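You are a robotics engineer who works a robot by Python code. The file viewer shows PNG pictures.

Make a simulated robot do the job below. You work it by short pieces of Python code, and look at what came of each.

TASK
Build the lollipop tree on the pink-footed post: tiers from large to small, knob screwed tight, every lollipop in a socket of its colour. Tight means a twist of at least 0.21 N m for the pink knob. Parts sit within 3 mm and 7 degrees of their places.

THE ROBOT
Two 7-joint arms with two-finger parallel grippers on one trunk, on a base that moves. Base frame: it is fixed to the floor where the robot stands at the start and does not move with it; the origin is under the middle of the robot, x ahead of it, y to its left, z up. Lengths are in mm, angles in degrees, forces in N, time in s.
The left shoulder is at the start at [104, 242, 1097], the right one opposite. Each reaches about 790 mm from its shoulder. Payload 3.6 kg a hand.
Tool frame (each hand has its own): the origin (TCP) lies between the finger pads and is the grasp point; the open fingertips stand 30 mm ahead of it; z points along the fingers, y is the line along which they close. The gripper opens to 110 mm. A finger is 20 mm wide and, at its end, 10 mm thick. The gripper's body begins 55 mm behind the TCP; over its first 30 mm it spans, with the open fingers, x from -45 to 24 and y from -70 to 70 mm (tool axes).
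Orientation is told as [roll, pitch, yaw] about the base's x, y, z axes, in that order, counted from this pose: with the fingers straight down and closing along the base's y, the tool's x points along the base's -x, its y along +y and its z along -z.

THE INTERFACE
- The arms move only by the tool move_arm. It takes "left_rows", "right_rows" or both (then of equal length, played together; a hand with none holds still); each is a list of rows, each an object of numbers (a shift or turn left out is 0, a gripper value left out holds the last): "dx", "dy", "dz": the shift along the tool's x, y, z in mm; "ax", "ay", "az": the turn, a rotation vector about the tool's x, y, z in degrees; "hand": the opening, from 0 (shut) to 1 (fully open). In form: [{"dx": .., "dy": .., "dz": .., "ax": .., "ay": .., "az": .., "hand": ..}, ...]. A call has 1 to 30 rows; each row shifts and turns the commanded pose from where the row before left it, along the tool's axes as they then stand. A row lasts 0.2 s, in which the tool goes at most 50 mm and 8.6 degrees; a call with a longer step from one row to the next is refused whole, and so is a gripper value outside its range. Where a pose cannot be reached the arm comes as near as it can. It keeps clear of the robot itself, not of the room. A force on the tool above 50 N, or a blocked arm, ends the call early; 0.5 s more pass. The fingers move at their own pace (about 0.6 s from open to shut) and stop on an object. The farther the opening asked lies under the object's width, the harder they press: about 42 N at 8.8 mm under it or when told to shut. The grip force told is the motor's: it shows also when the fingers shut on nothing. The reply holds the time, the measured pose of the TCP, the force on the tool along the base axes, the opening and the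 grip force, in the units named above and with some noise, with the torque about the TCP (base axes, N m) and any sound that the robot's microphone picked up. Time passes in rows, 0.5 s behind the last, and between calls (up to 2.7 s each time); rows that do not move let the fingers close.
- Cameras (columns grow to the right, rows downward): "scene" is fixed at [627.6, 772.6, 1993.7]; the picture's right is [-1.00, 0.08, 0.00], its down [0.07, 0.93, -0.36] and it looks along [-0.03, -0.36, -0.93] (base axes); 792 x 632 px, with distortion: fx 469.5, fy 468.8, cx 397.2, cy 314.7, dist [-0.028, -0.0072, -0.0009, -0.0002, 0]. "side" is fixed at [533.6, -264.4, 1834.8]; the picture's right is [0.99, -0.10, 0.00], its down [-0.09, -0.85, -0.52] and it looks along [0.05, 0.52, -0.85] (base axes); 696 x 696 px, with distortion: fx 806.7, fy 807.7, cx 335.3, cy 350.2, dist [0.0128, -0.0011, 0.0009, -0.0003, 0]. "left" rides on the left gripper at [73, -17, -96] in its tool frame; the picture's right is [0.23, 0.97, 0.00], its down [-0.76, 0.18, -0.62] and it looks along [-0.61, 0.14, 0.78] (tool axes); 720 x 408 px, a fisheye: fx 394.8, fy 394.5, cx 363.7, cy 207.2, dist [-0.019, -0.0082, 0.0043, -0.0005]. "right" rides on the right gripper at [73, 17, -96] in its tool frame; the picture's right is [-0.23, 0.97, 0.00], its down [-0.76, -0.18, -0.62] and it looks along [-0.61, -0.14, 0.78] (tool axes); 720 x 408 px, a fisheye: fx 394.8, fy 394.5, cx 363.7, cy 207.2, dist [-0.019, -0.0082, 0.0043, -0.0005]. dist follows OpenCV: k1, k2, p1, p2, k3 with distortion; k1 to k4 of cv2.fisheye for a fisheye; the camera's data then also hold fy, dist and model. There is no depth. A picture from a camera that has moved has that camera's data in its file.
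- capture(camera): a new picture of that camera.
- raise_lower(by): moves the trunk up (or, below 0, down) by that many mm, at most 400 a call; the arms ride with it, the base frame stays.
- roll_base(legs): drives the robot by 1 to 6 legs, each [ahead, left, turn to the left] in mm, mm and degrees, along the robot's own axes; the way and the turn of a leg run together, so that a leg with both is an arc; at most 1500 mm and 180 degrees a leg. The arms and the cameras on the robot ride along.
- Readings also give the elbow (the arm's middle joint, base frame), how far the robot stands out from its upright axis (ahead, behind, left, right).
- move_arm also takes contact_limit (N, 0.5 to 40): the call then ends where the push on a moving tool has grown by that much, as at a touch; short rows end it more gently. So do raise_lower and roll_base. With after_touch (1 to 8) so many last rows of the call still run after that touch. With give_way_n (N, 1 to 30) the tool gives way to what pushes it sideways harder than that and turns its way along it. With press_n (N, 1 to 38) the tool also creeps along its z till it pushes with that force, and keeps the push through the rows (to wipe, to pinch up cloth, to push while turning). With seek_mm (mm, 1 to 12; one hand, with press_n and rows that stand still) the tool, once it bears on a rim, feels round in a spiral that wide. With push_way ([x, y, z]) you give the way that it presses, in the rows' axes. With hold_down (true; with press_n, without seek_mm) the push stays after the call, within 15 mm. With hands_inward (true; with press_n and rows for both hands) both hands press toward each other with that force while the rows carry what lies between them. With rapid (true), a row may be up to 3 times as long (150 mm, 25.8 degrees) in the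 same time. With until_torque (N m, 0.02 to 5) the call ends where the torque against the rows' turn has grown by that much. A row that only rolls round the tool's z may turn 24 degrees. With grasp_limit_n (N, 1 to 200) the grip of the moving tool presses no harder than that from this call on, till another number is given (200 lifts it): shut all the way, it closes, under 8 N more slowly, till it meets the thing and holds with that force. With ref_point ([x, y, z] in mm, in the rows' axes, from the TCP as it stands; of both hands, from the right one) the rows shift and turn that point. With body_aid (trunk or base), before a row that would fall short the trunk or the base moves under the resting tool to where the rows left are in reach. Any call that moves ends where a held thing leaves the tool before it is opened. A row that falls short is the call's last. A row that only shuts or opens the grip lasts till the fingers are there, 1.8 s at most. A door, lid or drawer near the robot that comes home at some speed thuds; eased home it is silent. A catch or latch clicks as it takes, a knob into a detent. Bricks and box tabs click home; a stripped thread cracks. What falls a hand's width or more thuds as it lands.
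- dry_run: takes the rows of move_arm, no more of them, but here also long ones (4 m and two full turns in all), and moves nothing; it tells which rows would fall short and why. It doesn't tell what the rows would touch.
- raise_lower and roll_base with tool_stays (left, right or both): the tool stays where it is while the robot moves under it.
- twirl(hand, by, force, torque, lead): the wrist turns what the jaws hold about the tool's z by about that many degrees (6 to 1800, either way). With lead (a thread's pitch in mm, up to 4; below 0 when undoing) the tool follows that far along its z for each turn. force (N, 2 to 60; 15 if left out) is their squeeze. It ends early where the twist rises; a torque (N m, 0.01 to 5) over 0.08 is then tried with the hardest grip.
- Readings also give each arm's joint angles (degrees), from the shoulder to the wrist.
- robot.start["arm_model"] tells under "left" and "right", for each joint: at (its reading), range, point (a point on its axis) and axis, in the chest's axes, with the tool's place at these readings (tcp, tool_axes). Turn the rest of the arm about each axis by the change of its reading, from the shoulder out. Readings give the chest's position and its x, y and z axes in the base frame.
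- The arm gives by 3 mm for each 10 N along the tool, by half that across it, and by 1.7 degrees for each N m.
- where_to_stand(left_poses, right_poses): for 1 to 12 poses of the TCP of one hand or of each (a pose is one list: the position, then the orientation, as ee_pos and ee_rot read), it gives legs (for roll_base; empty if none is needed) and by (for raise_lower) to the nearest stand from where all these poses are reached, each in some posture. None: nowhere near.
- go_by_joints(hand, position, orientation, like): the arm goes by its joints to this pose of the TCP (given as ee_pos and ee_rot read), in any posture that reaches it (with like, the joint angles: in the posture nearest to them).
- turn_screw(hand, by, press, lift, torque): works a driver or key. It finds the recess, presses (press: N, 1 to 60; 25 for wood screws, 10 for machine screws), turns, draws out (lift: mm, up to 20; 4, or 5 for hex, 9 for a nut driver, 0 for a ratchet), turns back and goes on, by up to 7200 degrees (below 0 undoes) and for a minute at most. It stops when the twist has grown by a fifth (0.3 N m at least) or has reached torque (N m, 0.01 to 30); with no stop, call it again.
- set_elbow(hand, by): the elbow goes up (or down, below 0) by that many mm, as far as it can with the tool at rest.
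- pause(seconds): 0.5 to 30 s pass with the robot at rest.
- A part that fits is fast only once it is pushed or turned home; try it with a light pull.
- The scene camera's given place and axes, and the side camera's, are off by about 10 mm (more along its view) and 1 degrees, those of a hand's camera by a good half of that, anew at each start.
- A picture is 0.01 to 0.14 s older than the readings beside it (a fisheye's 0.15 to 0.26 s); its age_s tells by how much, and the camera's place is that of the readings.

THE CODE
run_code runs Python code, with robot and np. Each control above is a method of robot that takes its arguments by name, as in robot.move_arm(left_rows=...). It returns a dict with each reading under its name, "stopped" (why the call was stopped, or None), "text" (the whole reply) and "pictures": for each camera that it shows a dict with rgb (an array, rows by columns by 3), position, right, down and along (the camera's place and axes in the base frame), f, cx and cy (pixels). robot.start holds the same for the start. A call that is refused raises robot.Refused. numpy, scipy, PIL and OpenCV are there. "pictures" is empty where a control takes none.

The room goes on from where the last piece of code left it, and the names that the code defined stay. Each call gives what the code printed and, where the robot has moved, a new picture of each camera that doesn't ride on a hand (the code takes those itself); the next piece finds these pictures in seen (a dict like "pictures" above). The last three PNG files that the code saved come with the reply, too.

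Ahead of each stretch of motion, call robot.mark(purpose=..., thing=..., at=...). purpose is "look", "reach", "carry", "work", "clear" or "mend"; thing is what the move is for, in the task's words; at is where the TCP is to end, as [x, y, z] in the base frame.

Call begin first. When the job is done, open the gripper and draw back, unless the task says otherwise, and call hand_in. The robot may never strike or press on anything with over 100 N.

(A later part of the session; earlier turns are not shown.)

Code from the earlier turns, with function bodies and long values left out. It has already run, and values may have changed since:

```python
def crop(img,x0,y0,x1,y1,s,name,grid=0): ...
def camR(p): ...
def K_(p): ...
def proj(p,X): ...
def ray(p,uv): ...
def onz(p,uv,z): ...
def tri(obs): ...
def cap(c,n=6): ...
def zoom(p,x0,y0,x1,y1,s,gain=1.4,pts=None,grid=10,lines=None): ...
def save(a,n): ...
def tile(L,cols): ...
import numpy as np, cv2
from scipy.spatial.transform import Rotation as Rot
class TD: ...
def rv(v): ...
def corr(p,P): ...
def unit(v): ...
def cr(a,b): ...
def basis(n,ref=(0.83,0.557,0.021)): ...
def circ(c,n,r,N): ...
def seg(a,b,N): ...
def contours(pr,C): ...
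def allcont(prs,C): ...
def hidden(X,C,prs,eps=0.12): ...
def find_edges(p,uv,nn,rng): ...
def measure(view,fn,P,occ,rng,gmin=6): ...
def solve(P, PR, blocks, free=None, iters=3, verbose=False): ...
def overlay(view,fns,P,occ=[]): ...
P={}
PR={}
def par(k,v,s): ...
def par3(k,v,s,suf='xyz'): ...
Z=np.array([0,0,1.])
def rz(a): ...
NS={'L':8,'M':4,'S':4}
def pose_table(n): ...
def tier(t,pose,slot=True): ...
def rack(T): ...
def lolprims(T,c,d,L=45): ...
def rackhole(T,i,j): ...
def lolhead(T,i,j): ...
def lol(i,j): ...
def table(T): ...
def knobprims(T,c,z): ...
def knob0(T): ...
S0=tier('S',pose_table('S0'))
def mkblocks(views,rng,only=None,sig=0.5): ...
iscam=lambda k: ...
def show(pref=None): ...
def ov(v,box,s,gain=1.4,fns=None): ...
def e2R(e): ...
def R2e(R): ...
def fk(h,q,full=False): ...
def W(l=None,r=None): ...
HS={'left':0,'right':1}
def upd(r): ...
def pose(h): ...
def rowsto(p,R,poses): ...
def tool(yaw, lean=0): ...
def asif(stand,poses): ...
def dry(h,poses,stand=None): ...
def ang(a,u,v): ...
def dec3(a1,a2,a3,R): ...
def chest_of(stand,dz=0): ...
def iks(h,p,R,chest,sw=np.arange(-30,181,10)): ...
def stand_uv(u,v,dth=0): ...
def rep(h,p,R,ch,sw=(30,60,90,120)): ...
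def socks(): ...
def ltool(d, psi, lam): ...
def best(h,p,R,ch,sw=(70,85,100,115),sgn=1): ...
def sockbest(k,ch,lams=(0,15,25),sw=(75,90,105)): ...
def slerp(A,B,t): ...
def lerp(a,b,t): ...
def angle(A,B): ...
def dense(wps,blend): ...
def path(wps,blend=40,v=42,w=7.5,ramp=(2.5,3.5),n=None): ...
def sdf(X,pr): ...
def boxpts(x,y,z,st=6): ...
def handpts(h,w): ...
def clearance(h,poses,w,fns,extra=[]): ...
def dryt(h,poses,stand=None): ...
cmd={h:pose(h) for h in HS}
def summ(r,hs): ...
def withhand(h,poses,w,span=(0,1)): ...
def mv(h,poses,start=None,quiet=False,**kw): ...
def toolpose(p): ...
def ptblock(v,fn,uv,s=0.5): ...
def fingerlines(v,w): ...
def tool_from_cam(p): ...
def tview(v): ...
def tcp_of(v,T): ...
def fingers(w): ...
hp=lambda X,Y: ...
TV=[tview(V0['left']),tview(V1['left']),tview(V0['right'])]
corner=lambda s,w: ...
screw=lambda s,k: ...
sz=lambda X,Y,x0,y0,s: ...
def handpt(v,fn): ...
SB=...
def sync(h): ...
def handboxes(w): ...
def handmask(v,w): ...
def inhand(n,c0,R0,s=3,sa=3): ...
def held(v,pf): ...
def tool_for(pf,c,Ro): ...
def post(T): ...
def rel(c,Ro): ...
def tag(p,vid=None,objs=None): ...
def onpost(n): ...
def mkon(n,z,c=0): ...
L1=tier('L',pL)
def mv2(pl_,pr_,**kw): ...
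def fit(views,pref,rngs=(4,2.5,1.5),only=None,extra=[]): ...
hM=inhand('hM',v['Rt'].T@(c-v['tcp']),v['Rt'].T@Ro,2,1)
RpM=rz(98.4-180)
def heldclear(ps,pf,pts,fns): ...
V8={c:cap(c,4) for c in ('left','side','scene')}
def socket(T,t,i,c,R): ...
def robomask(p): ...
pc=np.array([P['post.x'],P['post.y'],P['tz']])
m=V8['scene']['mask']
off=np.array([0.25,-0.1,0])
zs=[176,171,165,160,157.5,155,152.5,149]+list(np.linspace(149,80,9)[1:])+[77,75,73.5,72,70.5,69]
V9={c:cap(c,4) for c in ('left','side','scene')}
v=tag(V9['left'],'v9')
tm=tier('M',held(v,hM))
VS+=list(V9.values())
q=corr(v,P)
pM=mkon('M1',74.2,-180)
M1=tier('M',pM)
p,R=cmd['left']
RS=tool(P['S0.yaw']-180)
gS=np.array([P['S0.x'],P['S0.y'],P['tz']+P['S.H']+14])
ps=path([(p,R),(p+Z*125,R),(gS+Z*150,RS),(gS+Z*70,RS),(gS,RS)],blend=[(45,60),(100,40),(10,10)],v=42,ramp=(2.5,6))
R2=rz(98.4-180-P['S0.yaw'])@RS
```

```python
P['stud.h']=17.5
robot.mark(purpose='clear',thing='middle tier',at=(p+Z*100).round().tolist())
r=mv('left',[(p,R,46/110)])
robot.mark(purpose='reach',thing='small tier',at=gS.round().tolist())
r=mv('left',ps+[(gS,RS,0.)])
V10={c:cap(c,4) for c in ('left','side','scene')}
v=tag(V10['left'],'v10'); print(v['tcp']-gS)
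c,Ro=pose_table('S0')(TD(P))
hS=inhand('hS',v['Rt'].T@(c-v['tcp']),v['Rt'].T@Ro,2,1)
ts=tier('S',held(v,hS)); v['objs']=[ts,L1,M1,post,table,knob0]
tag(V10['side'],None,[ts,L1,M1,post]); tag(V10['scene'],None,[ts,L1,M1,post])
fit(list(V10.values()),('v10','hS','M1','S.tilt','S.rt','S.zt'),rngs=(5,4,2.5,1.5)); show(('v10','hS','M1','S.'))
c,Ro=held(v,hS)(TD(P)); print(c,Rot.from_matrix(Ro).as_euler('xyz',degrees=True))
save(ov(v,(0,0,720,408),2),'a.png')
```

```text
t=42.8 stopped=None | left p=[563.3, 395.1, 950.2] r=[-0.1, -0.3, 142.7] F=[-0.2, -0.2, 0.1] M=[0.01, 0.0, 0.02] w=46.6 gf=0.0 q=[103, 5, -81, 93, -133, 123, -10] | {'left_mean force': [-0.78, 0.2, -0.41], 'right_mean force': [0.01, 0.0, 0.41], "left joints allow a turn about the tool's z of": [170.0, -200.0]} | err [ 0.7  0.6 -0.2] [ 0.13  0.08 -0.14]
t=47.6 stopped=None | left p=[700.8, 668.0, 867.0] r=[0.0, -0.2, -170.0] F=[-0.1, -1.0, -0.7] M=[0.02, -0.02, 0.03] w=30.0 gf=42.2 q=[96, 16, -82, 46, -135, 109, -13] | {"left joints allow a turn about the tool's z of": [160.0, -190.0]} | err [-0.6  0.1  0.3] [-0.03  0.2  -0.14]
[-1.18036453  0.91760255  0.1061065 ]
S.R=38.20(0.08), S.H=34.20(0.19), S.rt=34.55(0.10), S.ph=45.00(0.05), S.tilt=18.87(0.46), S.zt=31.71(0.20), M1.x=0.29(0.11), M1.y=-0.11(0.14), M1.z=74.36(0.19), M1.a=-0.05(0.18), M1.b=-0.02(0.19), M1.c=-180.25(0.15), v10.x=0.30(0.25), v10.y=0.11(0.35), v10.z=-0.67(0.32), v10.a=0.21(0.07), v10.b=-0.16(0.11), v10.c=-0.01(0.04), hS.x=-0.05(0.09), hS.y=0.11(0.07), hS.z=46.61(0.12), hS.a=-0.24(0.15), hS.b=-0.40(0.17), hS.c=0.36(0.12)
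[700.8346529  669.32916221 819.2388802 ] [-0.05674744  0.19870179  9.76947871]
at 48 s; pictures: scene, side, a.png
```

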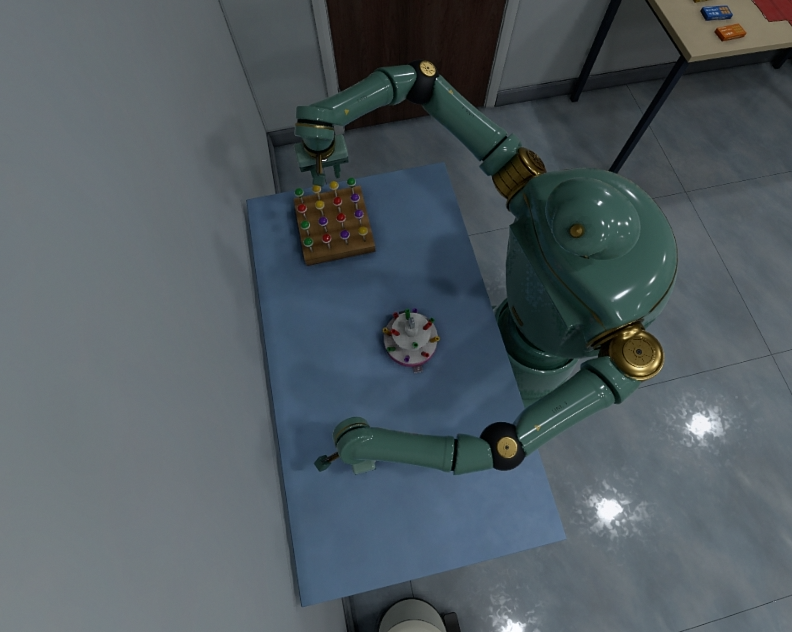

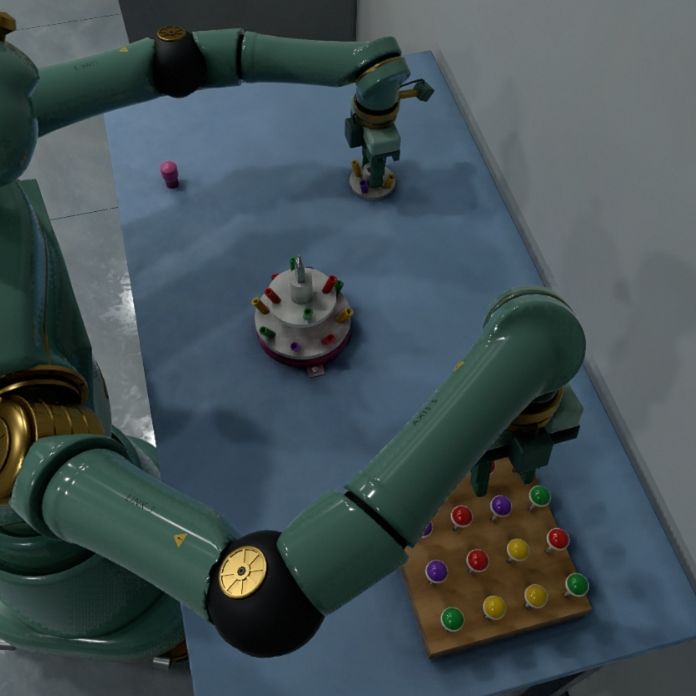

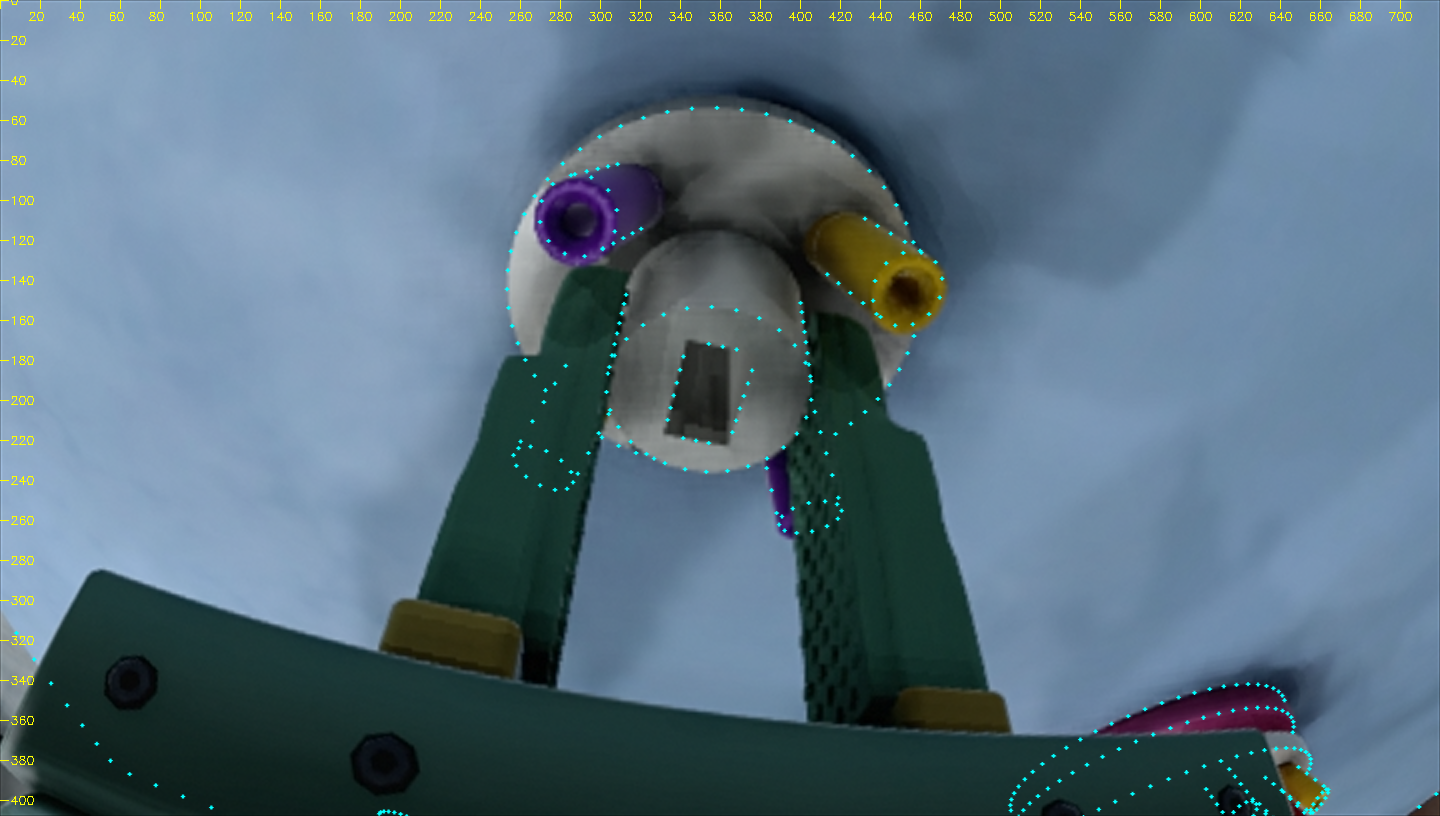

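```python
save(tile([zoom(v,240,40,490,250,5,gain=1.8,grid=20),zoom(v,240,40,490,250,5,gain=1.8,grid=20,pts=overlay(v,[ts],P))],1),'a.png')
```

```text
at 48 s; pictures: none, as the robot has not moved
```

View /workdir/runs/start0/a.png

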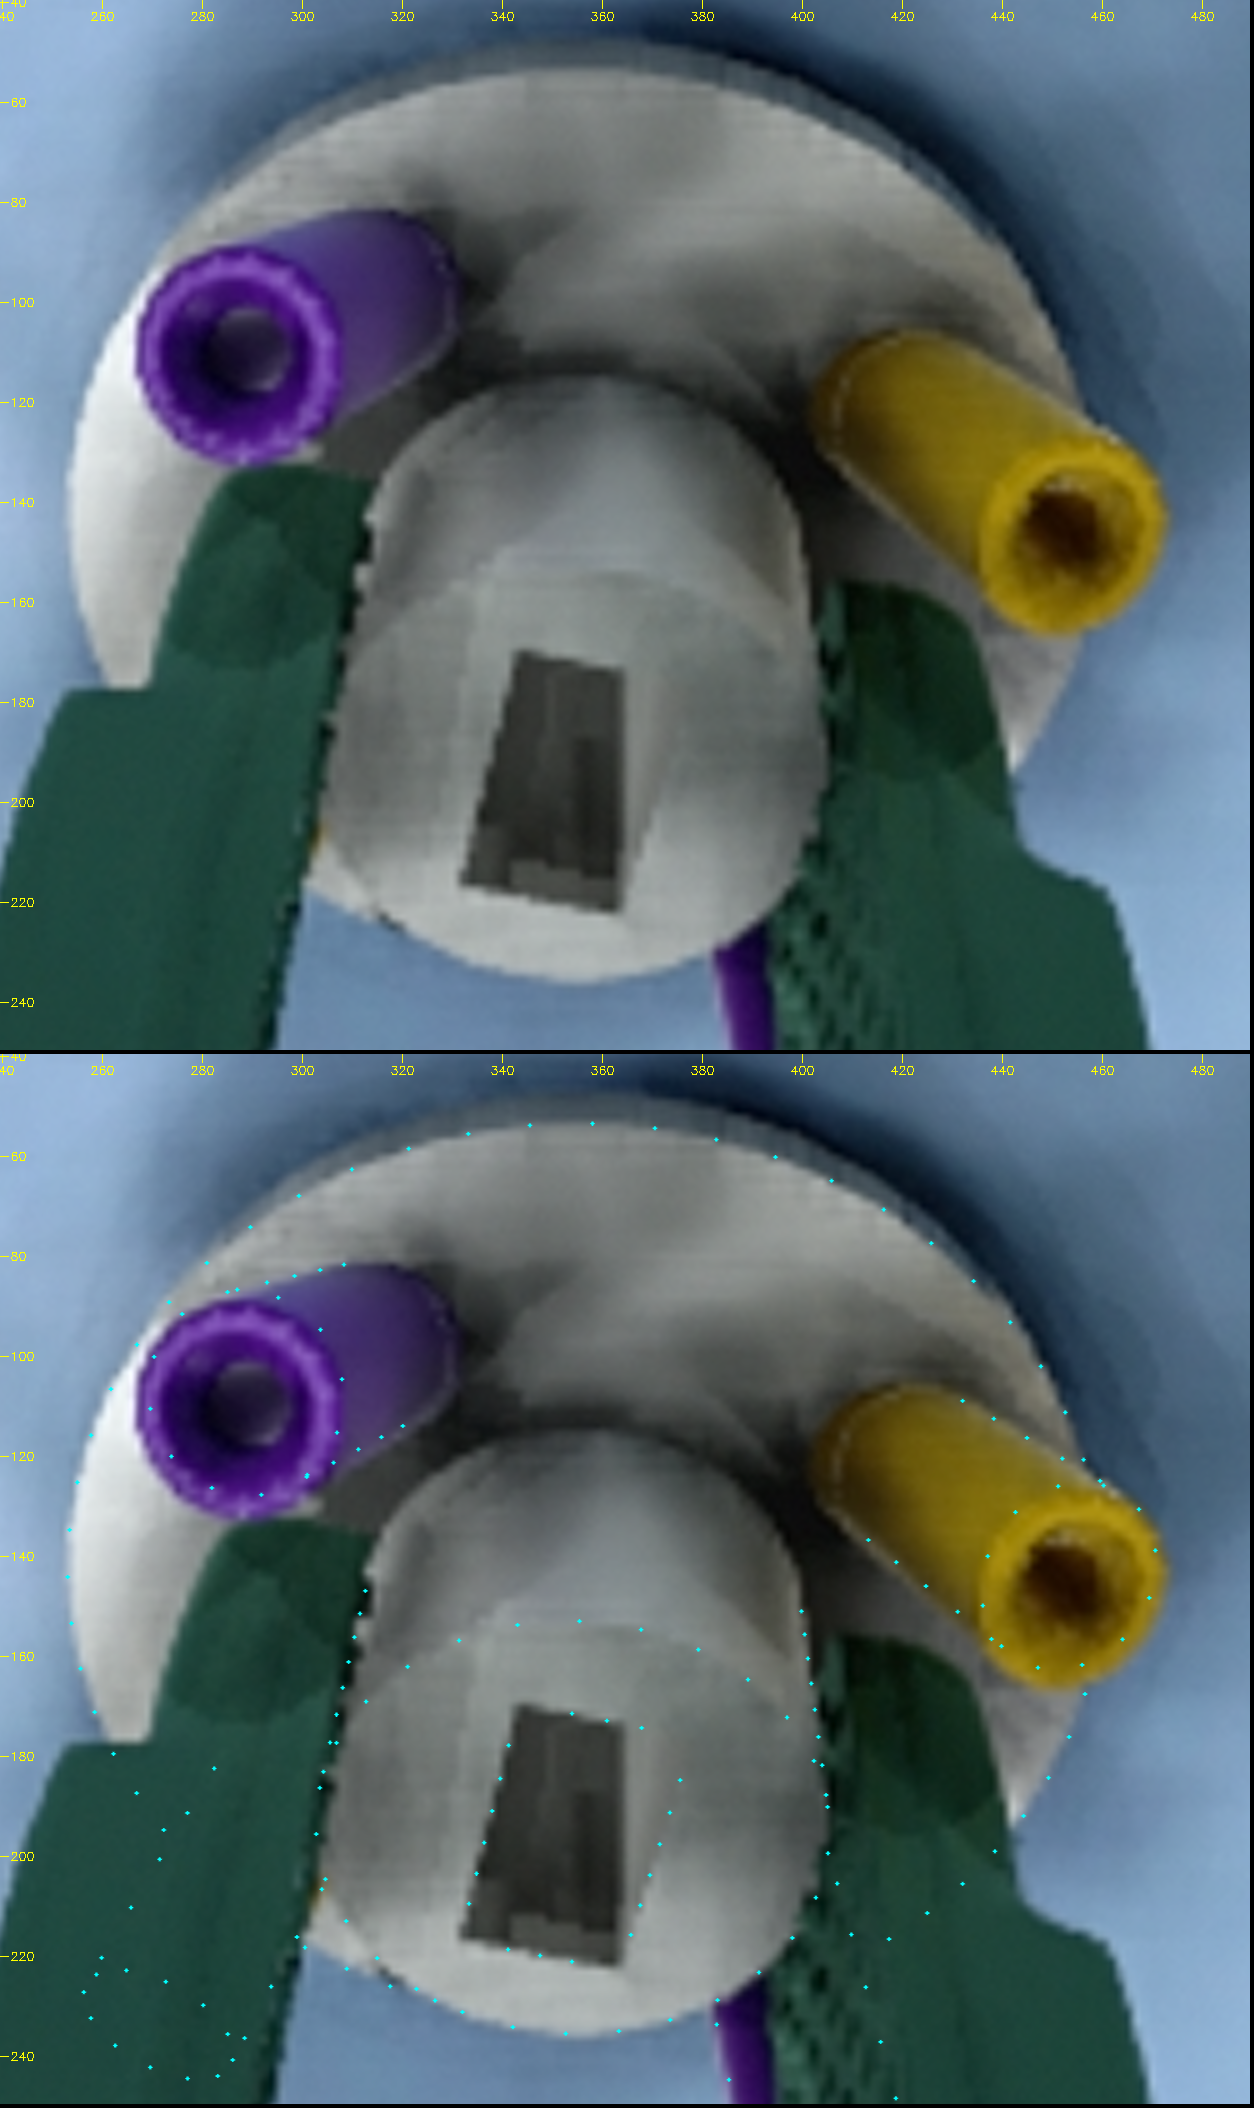

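```python
def mkblocks(views,rng,only=None,sig=0.5,c=None):
    bl=[]
    for v in views:
        prs={f:f(TD(P)) for f in v['objs']}
        for f in v['objs']:
            if only is not None and f not in only: continue
            occ=[pr for g in v['objs'] if g is not f for pr in prs[g]]
            r=measure(v,f,P,occ,rng)
            if r is not None: bl.append((r,sig,c or max(0.5,rng/2.5)))
    return bl
T=TD(P); hp_=held(v,hS)
print([proj(corr(v,P),socket(T,'S',i,*hp_(T))[0]).round(1).tolist() for i in range(4)])
uvs=[proj(corr(v,P),socket(T,'S',i,*hp_(T))[0])[0] for i in range(4)]
near=lambda uv,L:int(np.argmin([np.linalg.norm(x-uv) for x in L]))
pb=[ptblock(v,(lambda T,i=near(np.array(uv),uvs):socket(T,'S',i,*hp_(T))[0]),uv,0.1) for uv in [(287.6,110.6),(454.0,146.6)]]
v8=V8['left']; hm_=held(v8,hM); uvs=[proj(corr(v8,P),socket(T,'M',i,*hm_(T))[0])[0] for i in range(4)]
pb+=[ptblock(v8,(lambda T,i=near(np.array(uv),uvs):socket(T,'M',i,*hm_(T))[0]),uv,0.1) for uv in [sz(207,271,220,0,4),sz(1040,459,220,0,4)]]
VS+=list(V10.values())
sg,rs=solve(P,PR,mkblocks(VS,1.5)+mkblocks(TV,1.3,sig=0.8)+SB+pb,iters=3); print(rs[-4:])
for rng in (2,1.3): sg,rs=solve(P,PR,mkblocks(VS,rng)+mkblocks(TV,1.3,sig=0.8)+SB,iters=3)
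show(('hS','hM','L.','M.','S.','rs','M1','L1','post','v10','left','tz','th'))
pc=np.array([P['post.x'],P['post.y'],P['tz']])
c,Ro=held(v,hS)(TD(P)); print(c,Rot.from_matrix(Ro).as_euler('xyz',degrees=True))
save(tile([ov(v,(240,40,490,250),4,gain=1.8),ov(v8,(220,0,520,160),4)],1),'b.png')
```

```text
[[[288.4, 107.5]], [[271.0, 233.9]], [[404.8, 258.3]], [[453.7, 144.2]]]
[array([-0.00043924, -0.10580804]), array([-0.02075651, -0.05748671]), array([-0.18538974, -0.07382428]), array([-0.14334939, -0.15225353])]
left.x=3.47(0.12), left.y=-6.06(0.20), left.z=9.28(0.31), left.a=0.02(0.05), left.b=-0.13(0.04), left.c=-0.38(0.05), tz=818.85(0.37), th=8.37(0.11), rs=5.86(0.01), L.R=70.01(0.04), L.H=50.53(0.14), L.rt=68.32(0.04), L.ph=22.50(0.05), M.R=49.01(0.04), M.H=50.15(0.14), M.rt=46.06(0.05), M.ph=-0.00(0.05), S.R=38.11(0.06), S.H=34.31(0.15), S.rt=34.56(0.07), S.ph=45.00(0.05), post.x=561.74(0.18), post.y=394.92(0.18), post.yaw=98.43(0.19), post.l=17.72(0.10), post.w=10.01(0.08), post.h=154.09(0.97), L1.x=0.50(0.06), L1.y=-0.14(0.07), L1.z=24.06(0.11), L1.a=-0.10(0.06), L1.b=-0.00(0.06), L1.c=0.33(0.20), hM.x=0.03(0.22), hM.y=-0.10(0.07), hM.z=57.20(0.35), hM.a=0.21(0.07), hM.b=0.21(0.11), hM.c=0.31(0.09), L.tilt=28.29(0.14), L.zt=31.90(0.12), M.tilt=22.38(0.20), M.zt=32.77(0.15), S.tilt=18.16(0.27), S.zt=33.17(0.17), M1.x=0.32(0.12), M1.y=0.00(0.15), M1.z=74.38(0.22), M1.a=0.08(0.19), M1.b=0.03(0.19), M1.c=-180.30(0.24), v10.x=-0.06(0.32), v10.y=-0.12(0.38), v10.z=-0.87(0.35), v10.a=0.21(0.08), v10.b=-0.11(0.11), v10.c=-0.02(0.05), hS.x=0.35(0.23), hS.y=0.04(0.09), hS.z=46.25(0.37), hS.a=-0.36(0.14), hS.b=-0.24(0.15), hS.c=0.21(0.12)
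[700.71685799 669.23931493 819.46486765] [-0.17878653  0.09433914  9.91273173]
at 48 s; pictures: b.png
```

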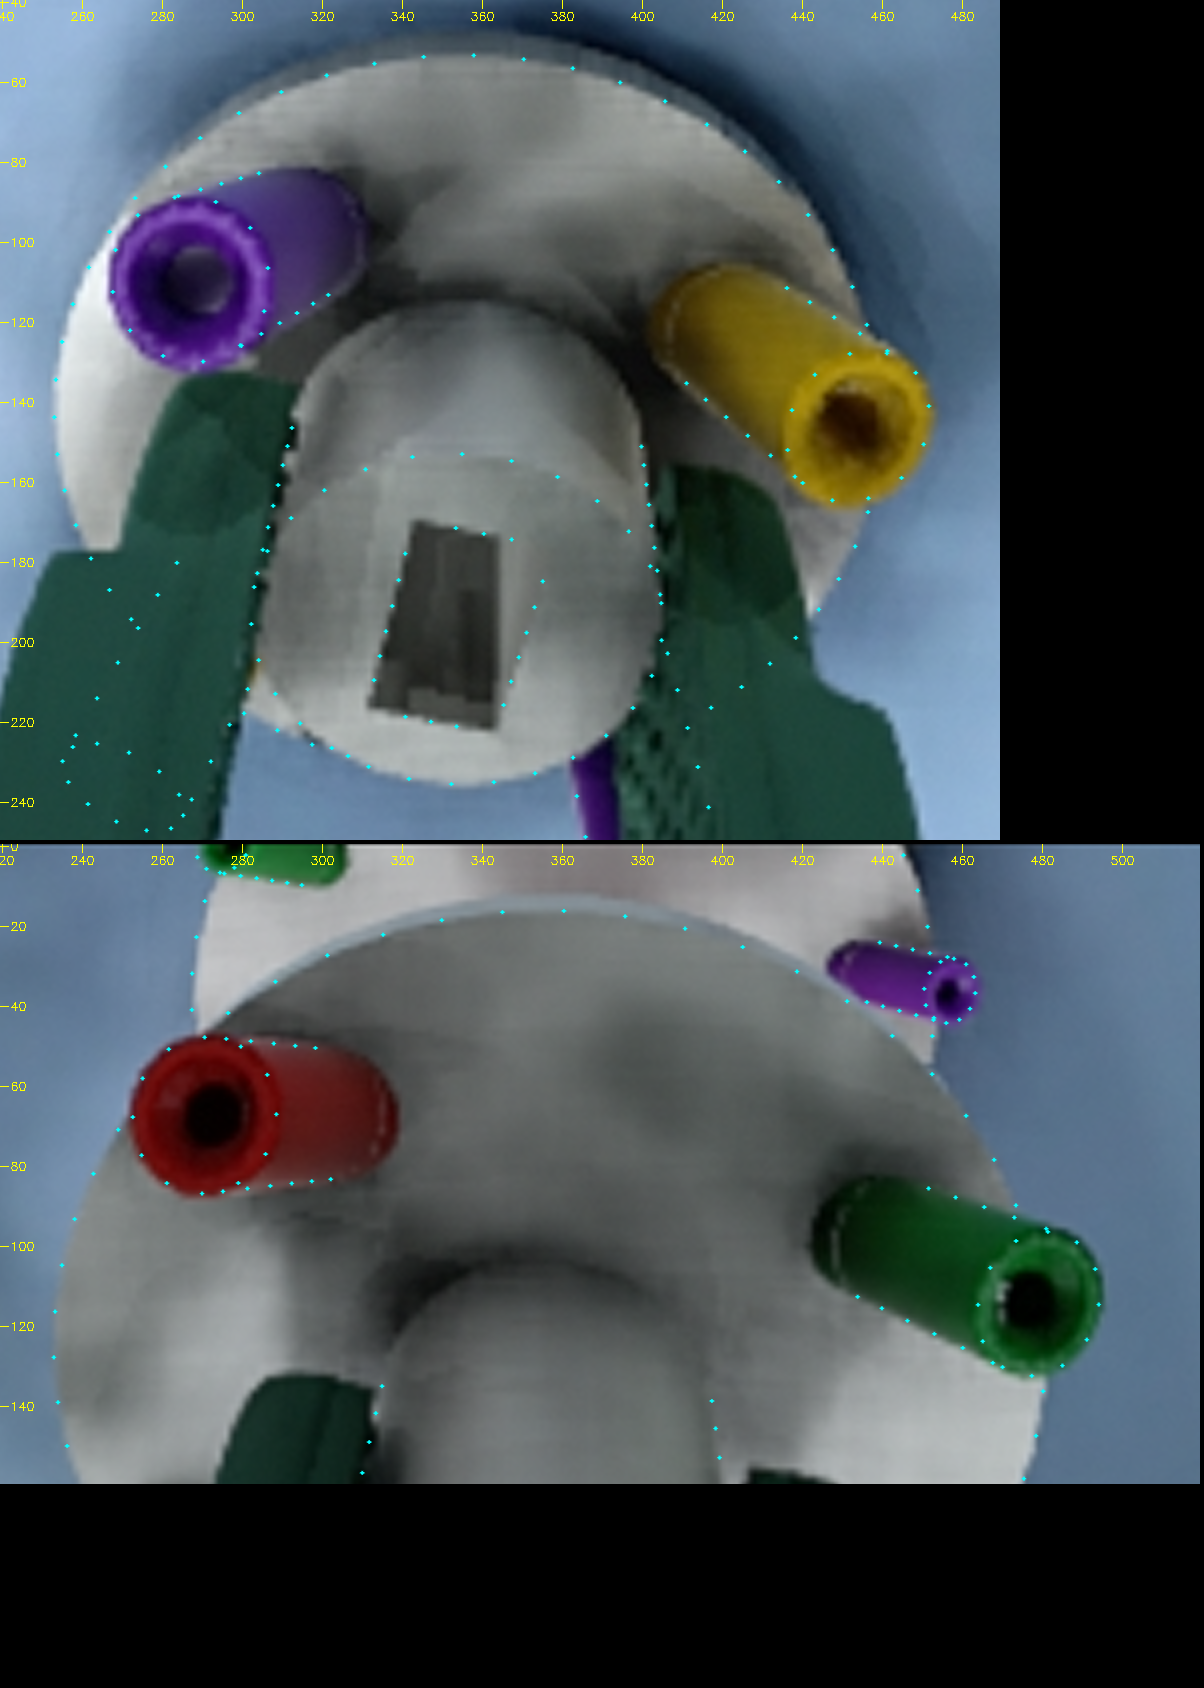

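```python
cmd['left']=tcp_of(v,TD(P))
dirn=unit(np.r_[pc[:2]-c[:2],0]); off=np.array([0.3,-0.05,0])
w1=(cmd['left'][0]+Z*140,cmd['left'][1]); w2=tool_for(hS,pc+Z*208-dirn*55,RpM); w3=tool_for(hS,pc+off+Z*181,RpM)
ps=path([cmd['left'],w1,w2,w3],blend=[(100,110),(80,45)],v=42,w=8,ramp=(2.5,5))
disc=np.vstack([circ(np.zeros(3),Z,r_,24)[0] for r_ in (0.1,12,25,40)])
print(len(ps),dryt('left',ps),heldclear(ps,hS,disc,[post,L1,M1]))
robot.mark(purpose='carry',thing='small tier',at=tool_for(hS,pc+Z*124.3,RpM)[0].round().tolist())
r=mv('left',ps)
V11={c:cap(c,4) for c in ('left','side','scene')}
v=tag(V11['left'],'v11'); ts=tier('S',held(v,hS)); v['objs']=[ts,M1,L1,post,table,knob0]; tag(V11['side'],None,[ts,M1,L1,post]); tag(V11['scene'],None,[ts,M1,L1,post])
fit(list(V11.values()),('v11','hS'),rngs=(5,3,2,1.5)); show(('v11','hS')); print(rel(*held(v,hS)(TD(P))))
save(ov(v,(0,0,720,408),2),'a.png')
save(tile([ov(V11['side'],(220,160,380,390),4),ov(V11['scene'],(365,275,455,380),8)],2),'b.png')
```

```text
19 every row is in reach [198, 197, 194, 188, 179, 170, 160, 143, 128, 114, 103, 86, 68, 48, 30, 24, 17, 11, 10]
t=51.8 stopped=None | left p=[562.7, 393.4, 1048.4] r=[-0.5, 0.2, 98.7] F=[-0.5, 0.2, -0.3] M=[0.01, 0.03, -0.02] w=30.0 gf=41.7 q=[118, 5, -81, 88, -120, 125, -57] | {"left joints allow a turn about the tool's z of": [120.0, -250.0]} | err [ 0.9 -1.9  2.3] [-0.05 -0.21  0.17]
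hS.x=0.36(0.08), hS.y=0.10(0.06), hS.z=46.48(0.12), hS.a=-0.27(0.14), hS.b=0.04(0.13), hS.c=0.55(0.11), v11.x=0.16(0.14), v11.y=-0.24(0.22), v11.z=0.05(0.17), v11.a=0.18(0.05), v11.b=0.11(0.03), v11.c=0.14(0.05)
(array([  0.53,  -0.3 , 182.84]), array([  0.09,  -0.19, -81.64]))
at 52 s; pictures: scene, side, a.png, b.png
```

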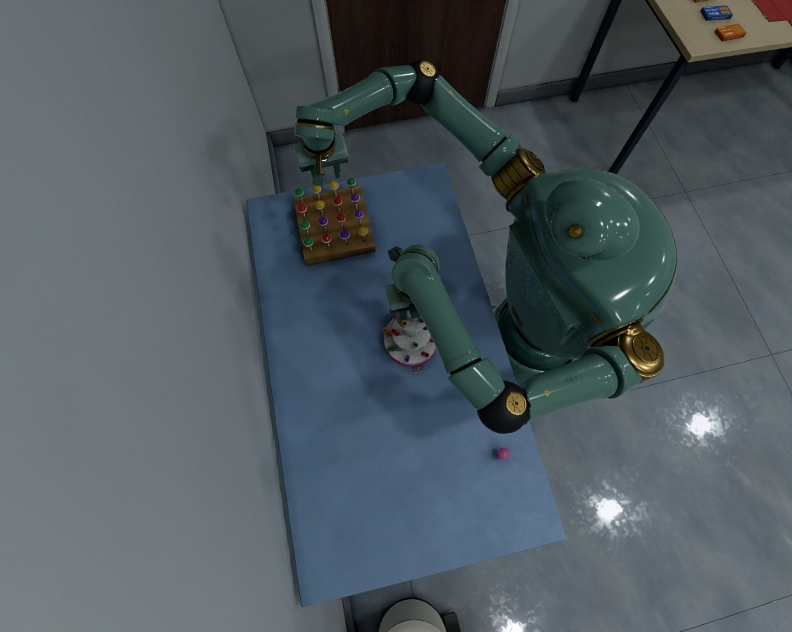

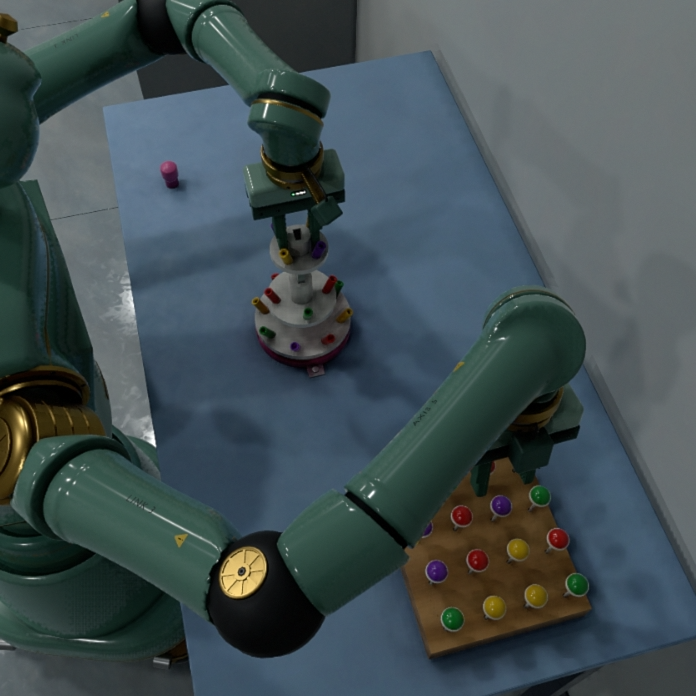

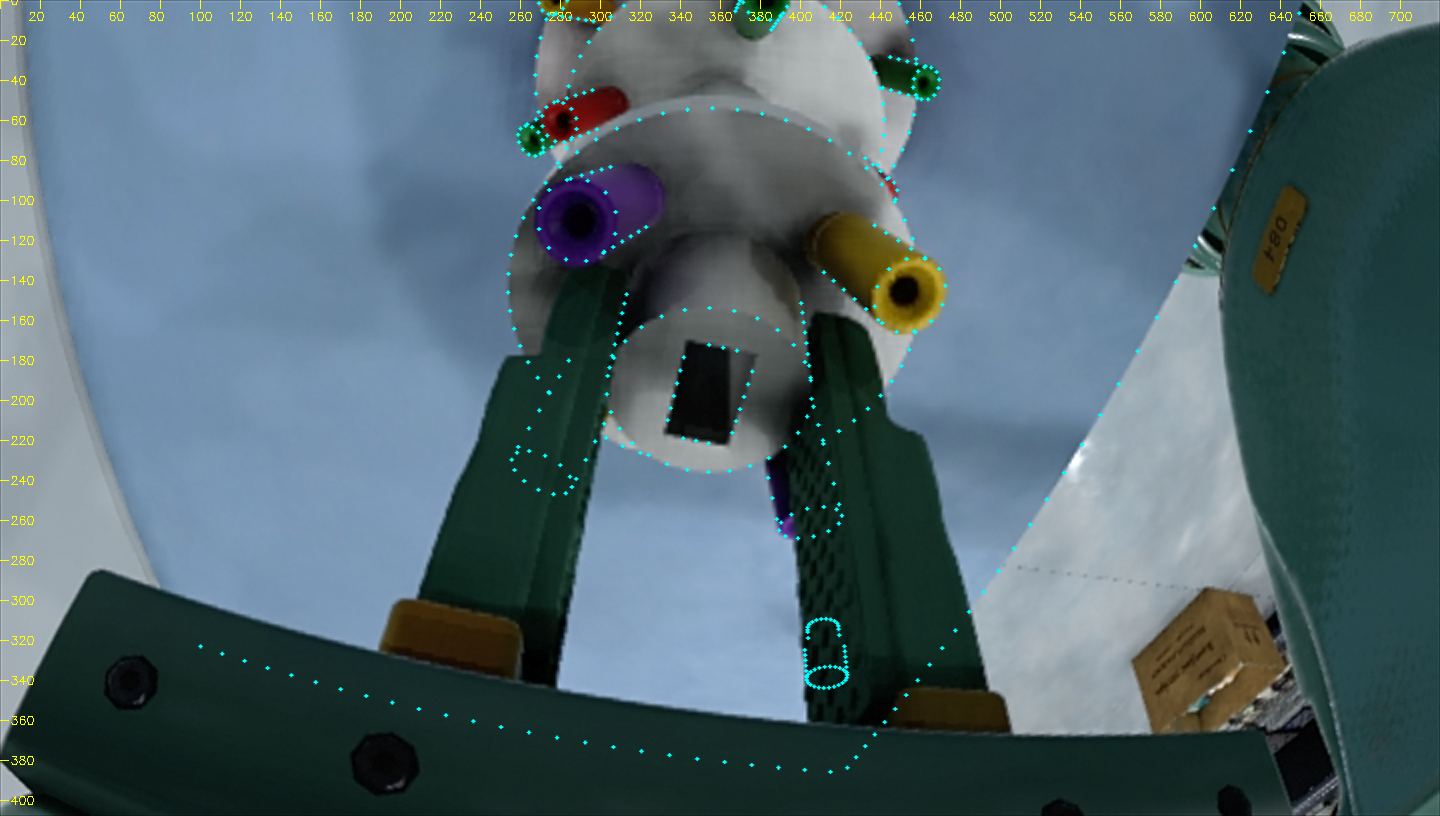

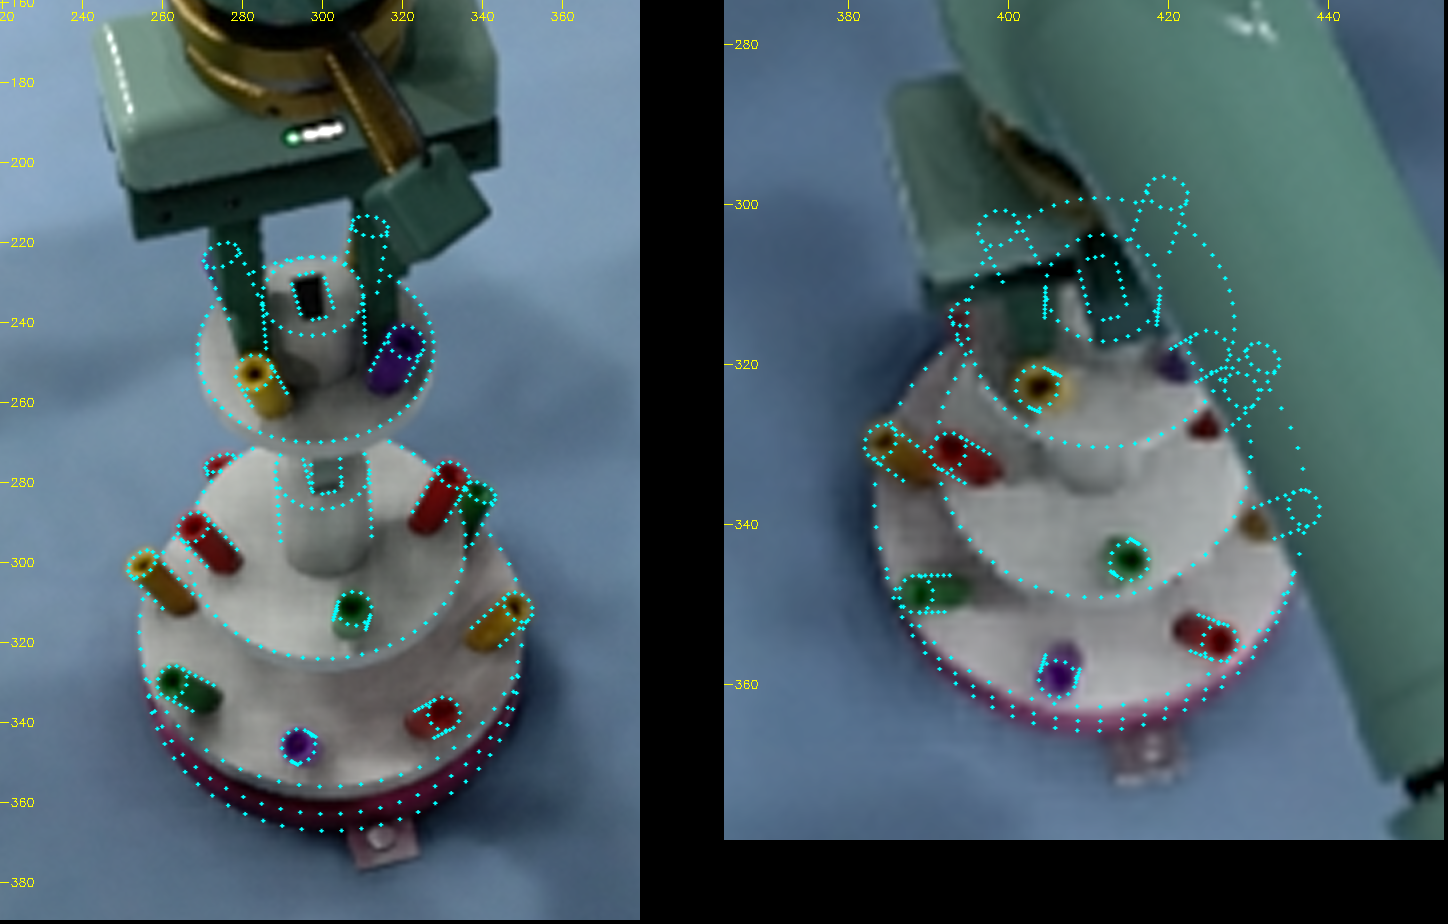

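```python
VS+=list(V11.values())
cmd['left']=tcp_of(v,TD(P))
zs=[178,172,166,161,158,155.5,153,149,142,135,130,127,125,123.5,122,120.5,119]
ps=[tool_for(hS,pc+off+Z*z,RpM) for z in zs]
r=mv('left',ps,contact_limit=8)
V12={c:cap(c,6 if c=='left' else 3) for c in ('left','side','scene')}
v=tag(V12['left'],'v12'); ts=tier('S',held(v,hS)); v['objs']=[ts,M1,L1,post,table]; tag(V12['side'],None,[ts,M1,L1,post]); tag(V12['scene'],None,[ts,M1,L1,post])
fit(list(V12.values()),('v12',)); show(('v12',)); print(rel(*held(v,hS)(TD(P))))
save(ov(v,(0,0,720,408),2),'a.png'); save(zoom(v,310,150,400,260,10,gain=2),'b.png')
q=corr(v,P); print([(z,proj(q,pc+Z*z).round(1).tolist()) for z in (157,160,165,170,172)])
```

```text
t=55.9 stopped=stopped in row 17 (left hand): the force on the tool changed by as much as was asked; the commanded pose now lies on the row's line, as far along as the tool got | left p=[563.4, 395.1, 990.3] r=[-0.3, 0.1, 98.7] F=[-1.7, 1.2, 1.1] M=[0.02, 0.11, -0.01] w=30.0 gf=42.1 q=[112, 6, -84, 92, -122, 119, -52] | {"left joints allow a turn about the tool's z of": [120.0, -250.0], 'stopped in row 17 (left hand)': "the force on the tool changed by as much as was asked; the commanded pose now lies on the row's line, as far along as the tool got"} | err [1.5 0.  6. ] [-0.24 -0.13 -0.16]
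v12.x=0.31(0.09), v12.y=-0.32(0.15), v12.z=-0.19(0.11), v12.a=0.01(0.05), v12.b=0.10(0.03), v12.c=0.15(0.05)
(array([ 3.0000e-01, -2.0000e-02,  1.2427e+02]), array([ -0.18,  -0.28, -81.61]))
[(157, [[355.5, 194.6]]), (160, [[355.2, 200.4]]), (165, [[354.8, 210.6]]), (170, [[354.4, 221.6]]), (172, [[354.2, 226.1]])]
at 56 s; pictures: scene, side, a.png, b.png
```

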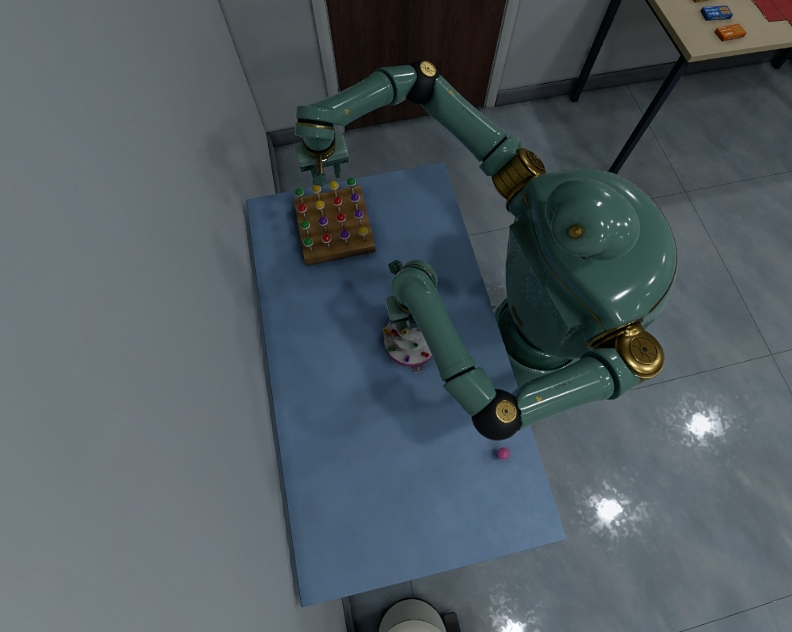

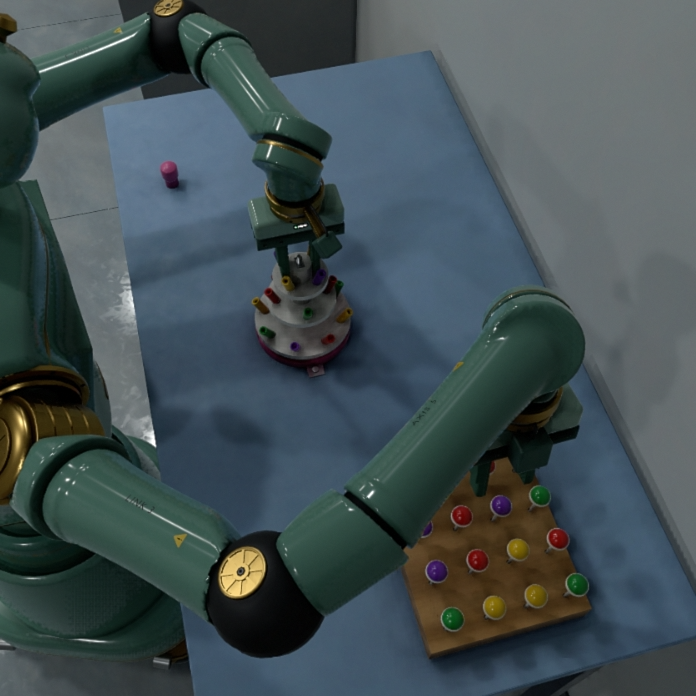

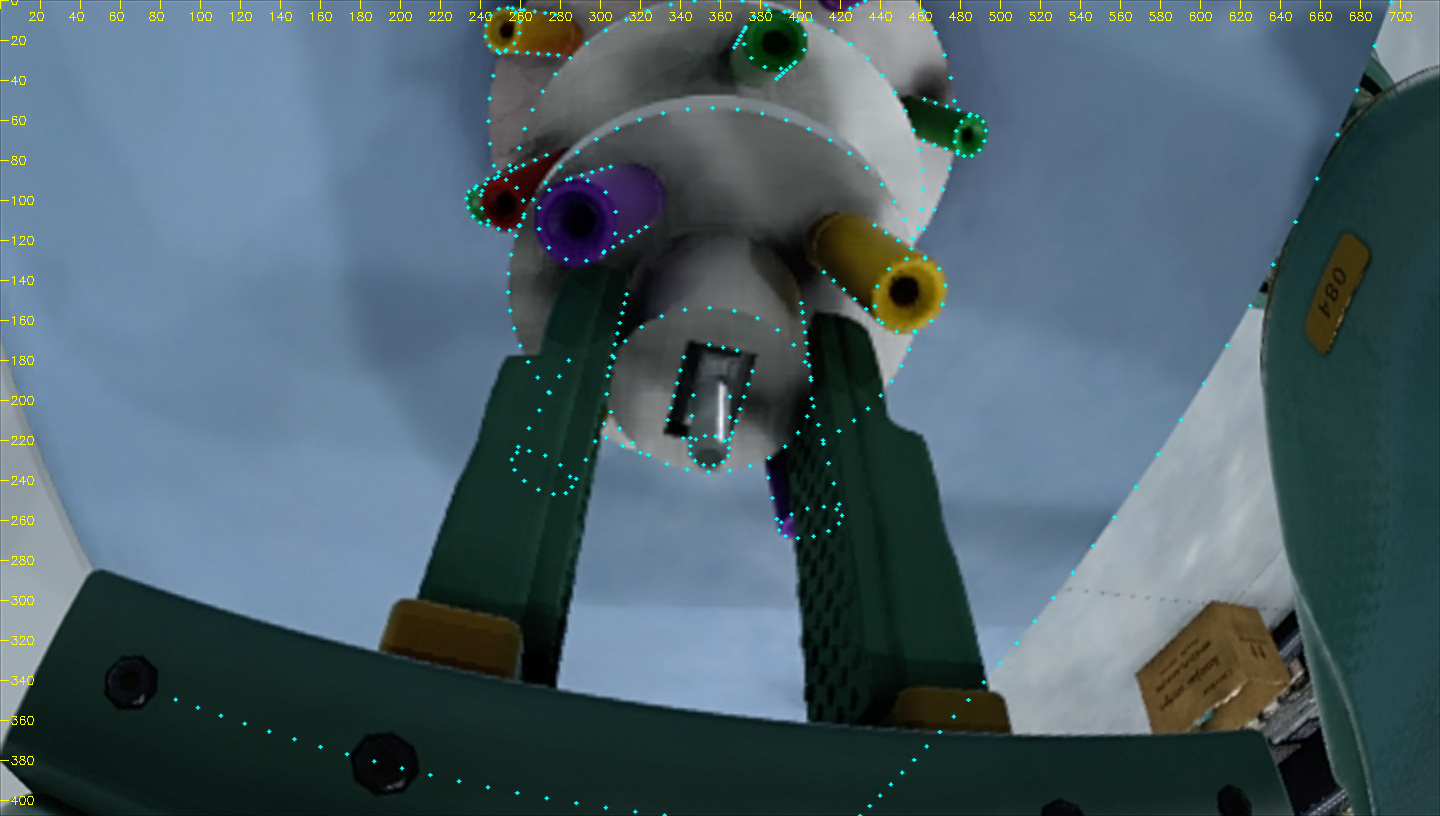

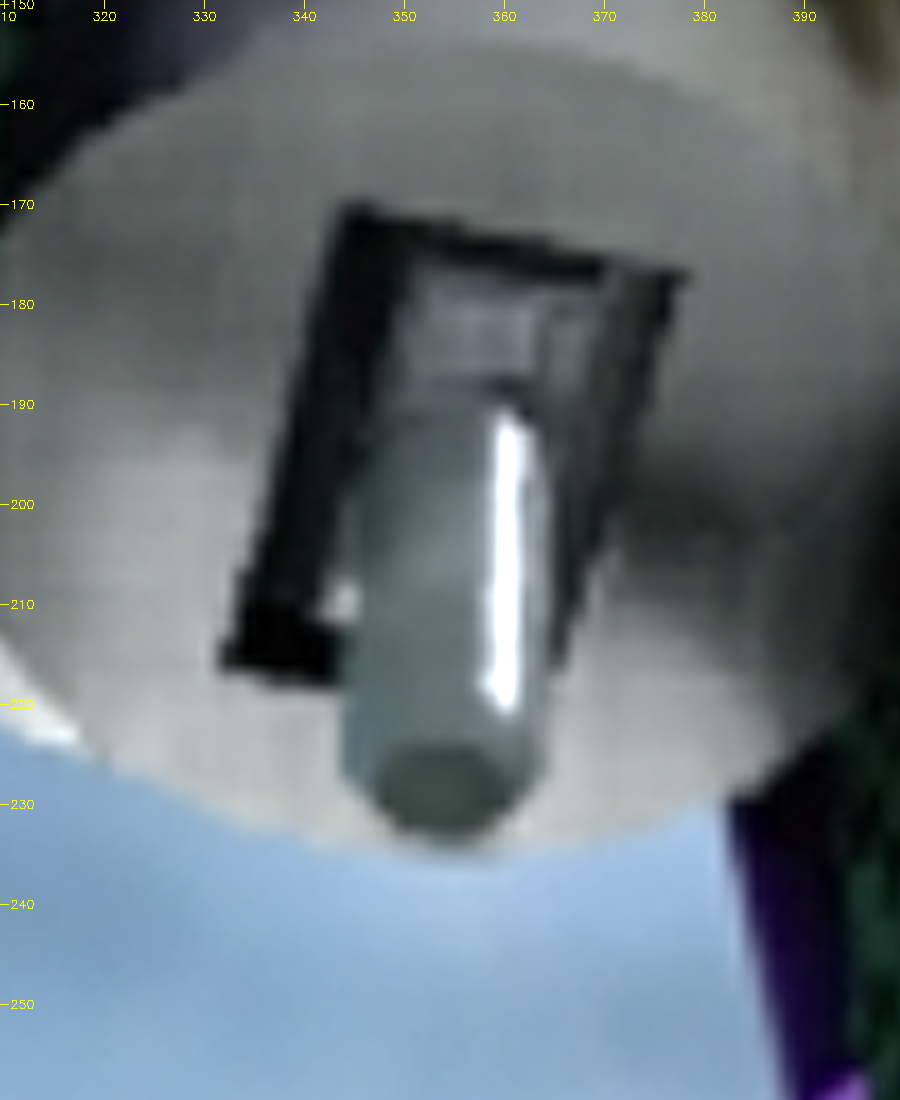

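```python
VS+=list(V12.values())
pS=mkon('S1',124.3,-180); S1=tier('S',pS)
cmd['left']=tcp_of(v,TD(P)); p,R=cmd['left']
RK=tool(-150); gK=np.array([P['kn.x'],P['kn.y'],P['tz']+47])
ps=path([(p,R),(p+Z*85,R),(gK+Z*140,slerp(R,RK,0.9)),(gK+Z*45,RK)],blend=[(35,50),(100,60)],v=42,w=8,ramp=(2.5,4))
print(len(ps),dryt('left',ps+[(gK,RK),(gK+Z*130,RK),(pc+Z*250,tool(-90)),(pc+Z*205,tool(-90))]),clearance('left',ps,44,[post,M1,L1,S1]),clearance('left',ps,44,[knob0]))
```

```text
21 every row is in reach {'finger': (5.7, 0), 'body': (62.5, 0), 'cam': (106.9, 0)} {'finger': (23.5, 20), 'body': (106.8, 20), 'cam': (144.0, 20)}
at 56 s; pictures: scene, side
```

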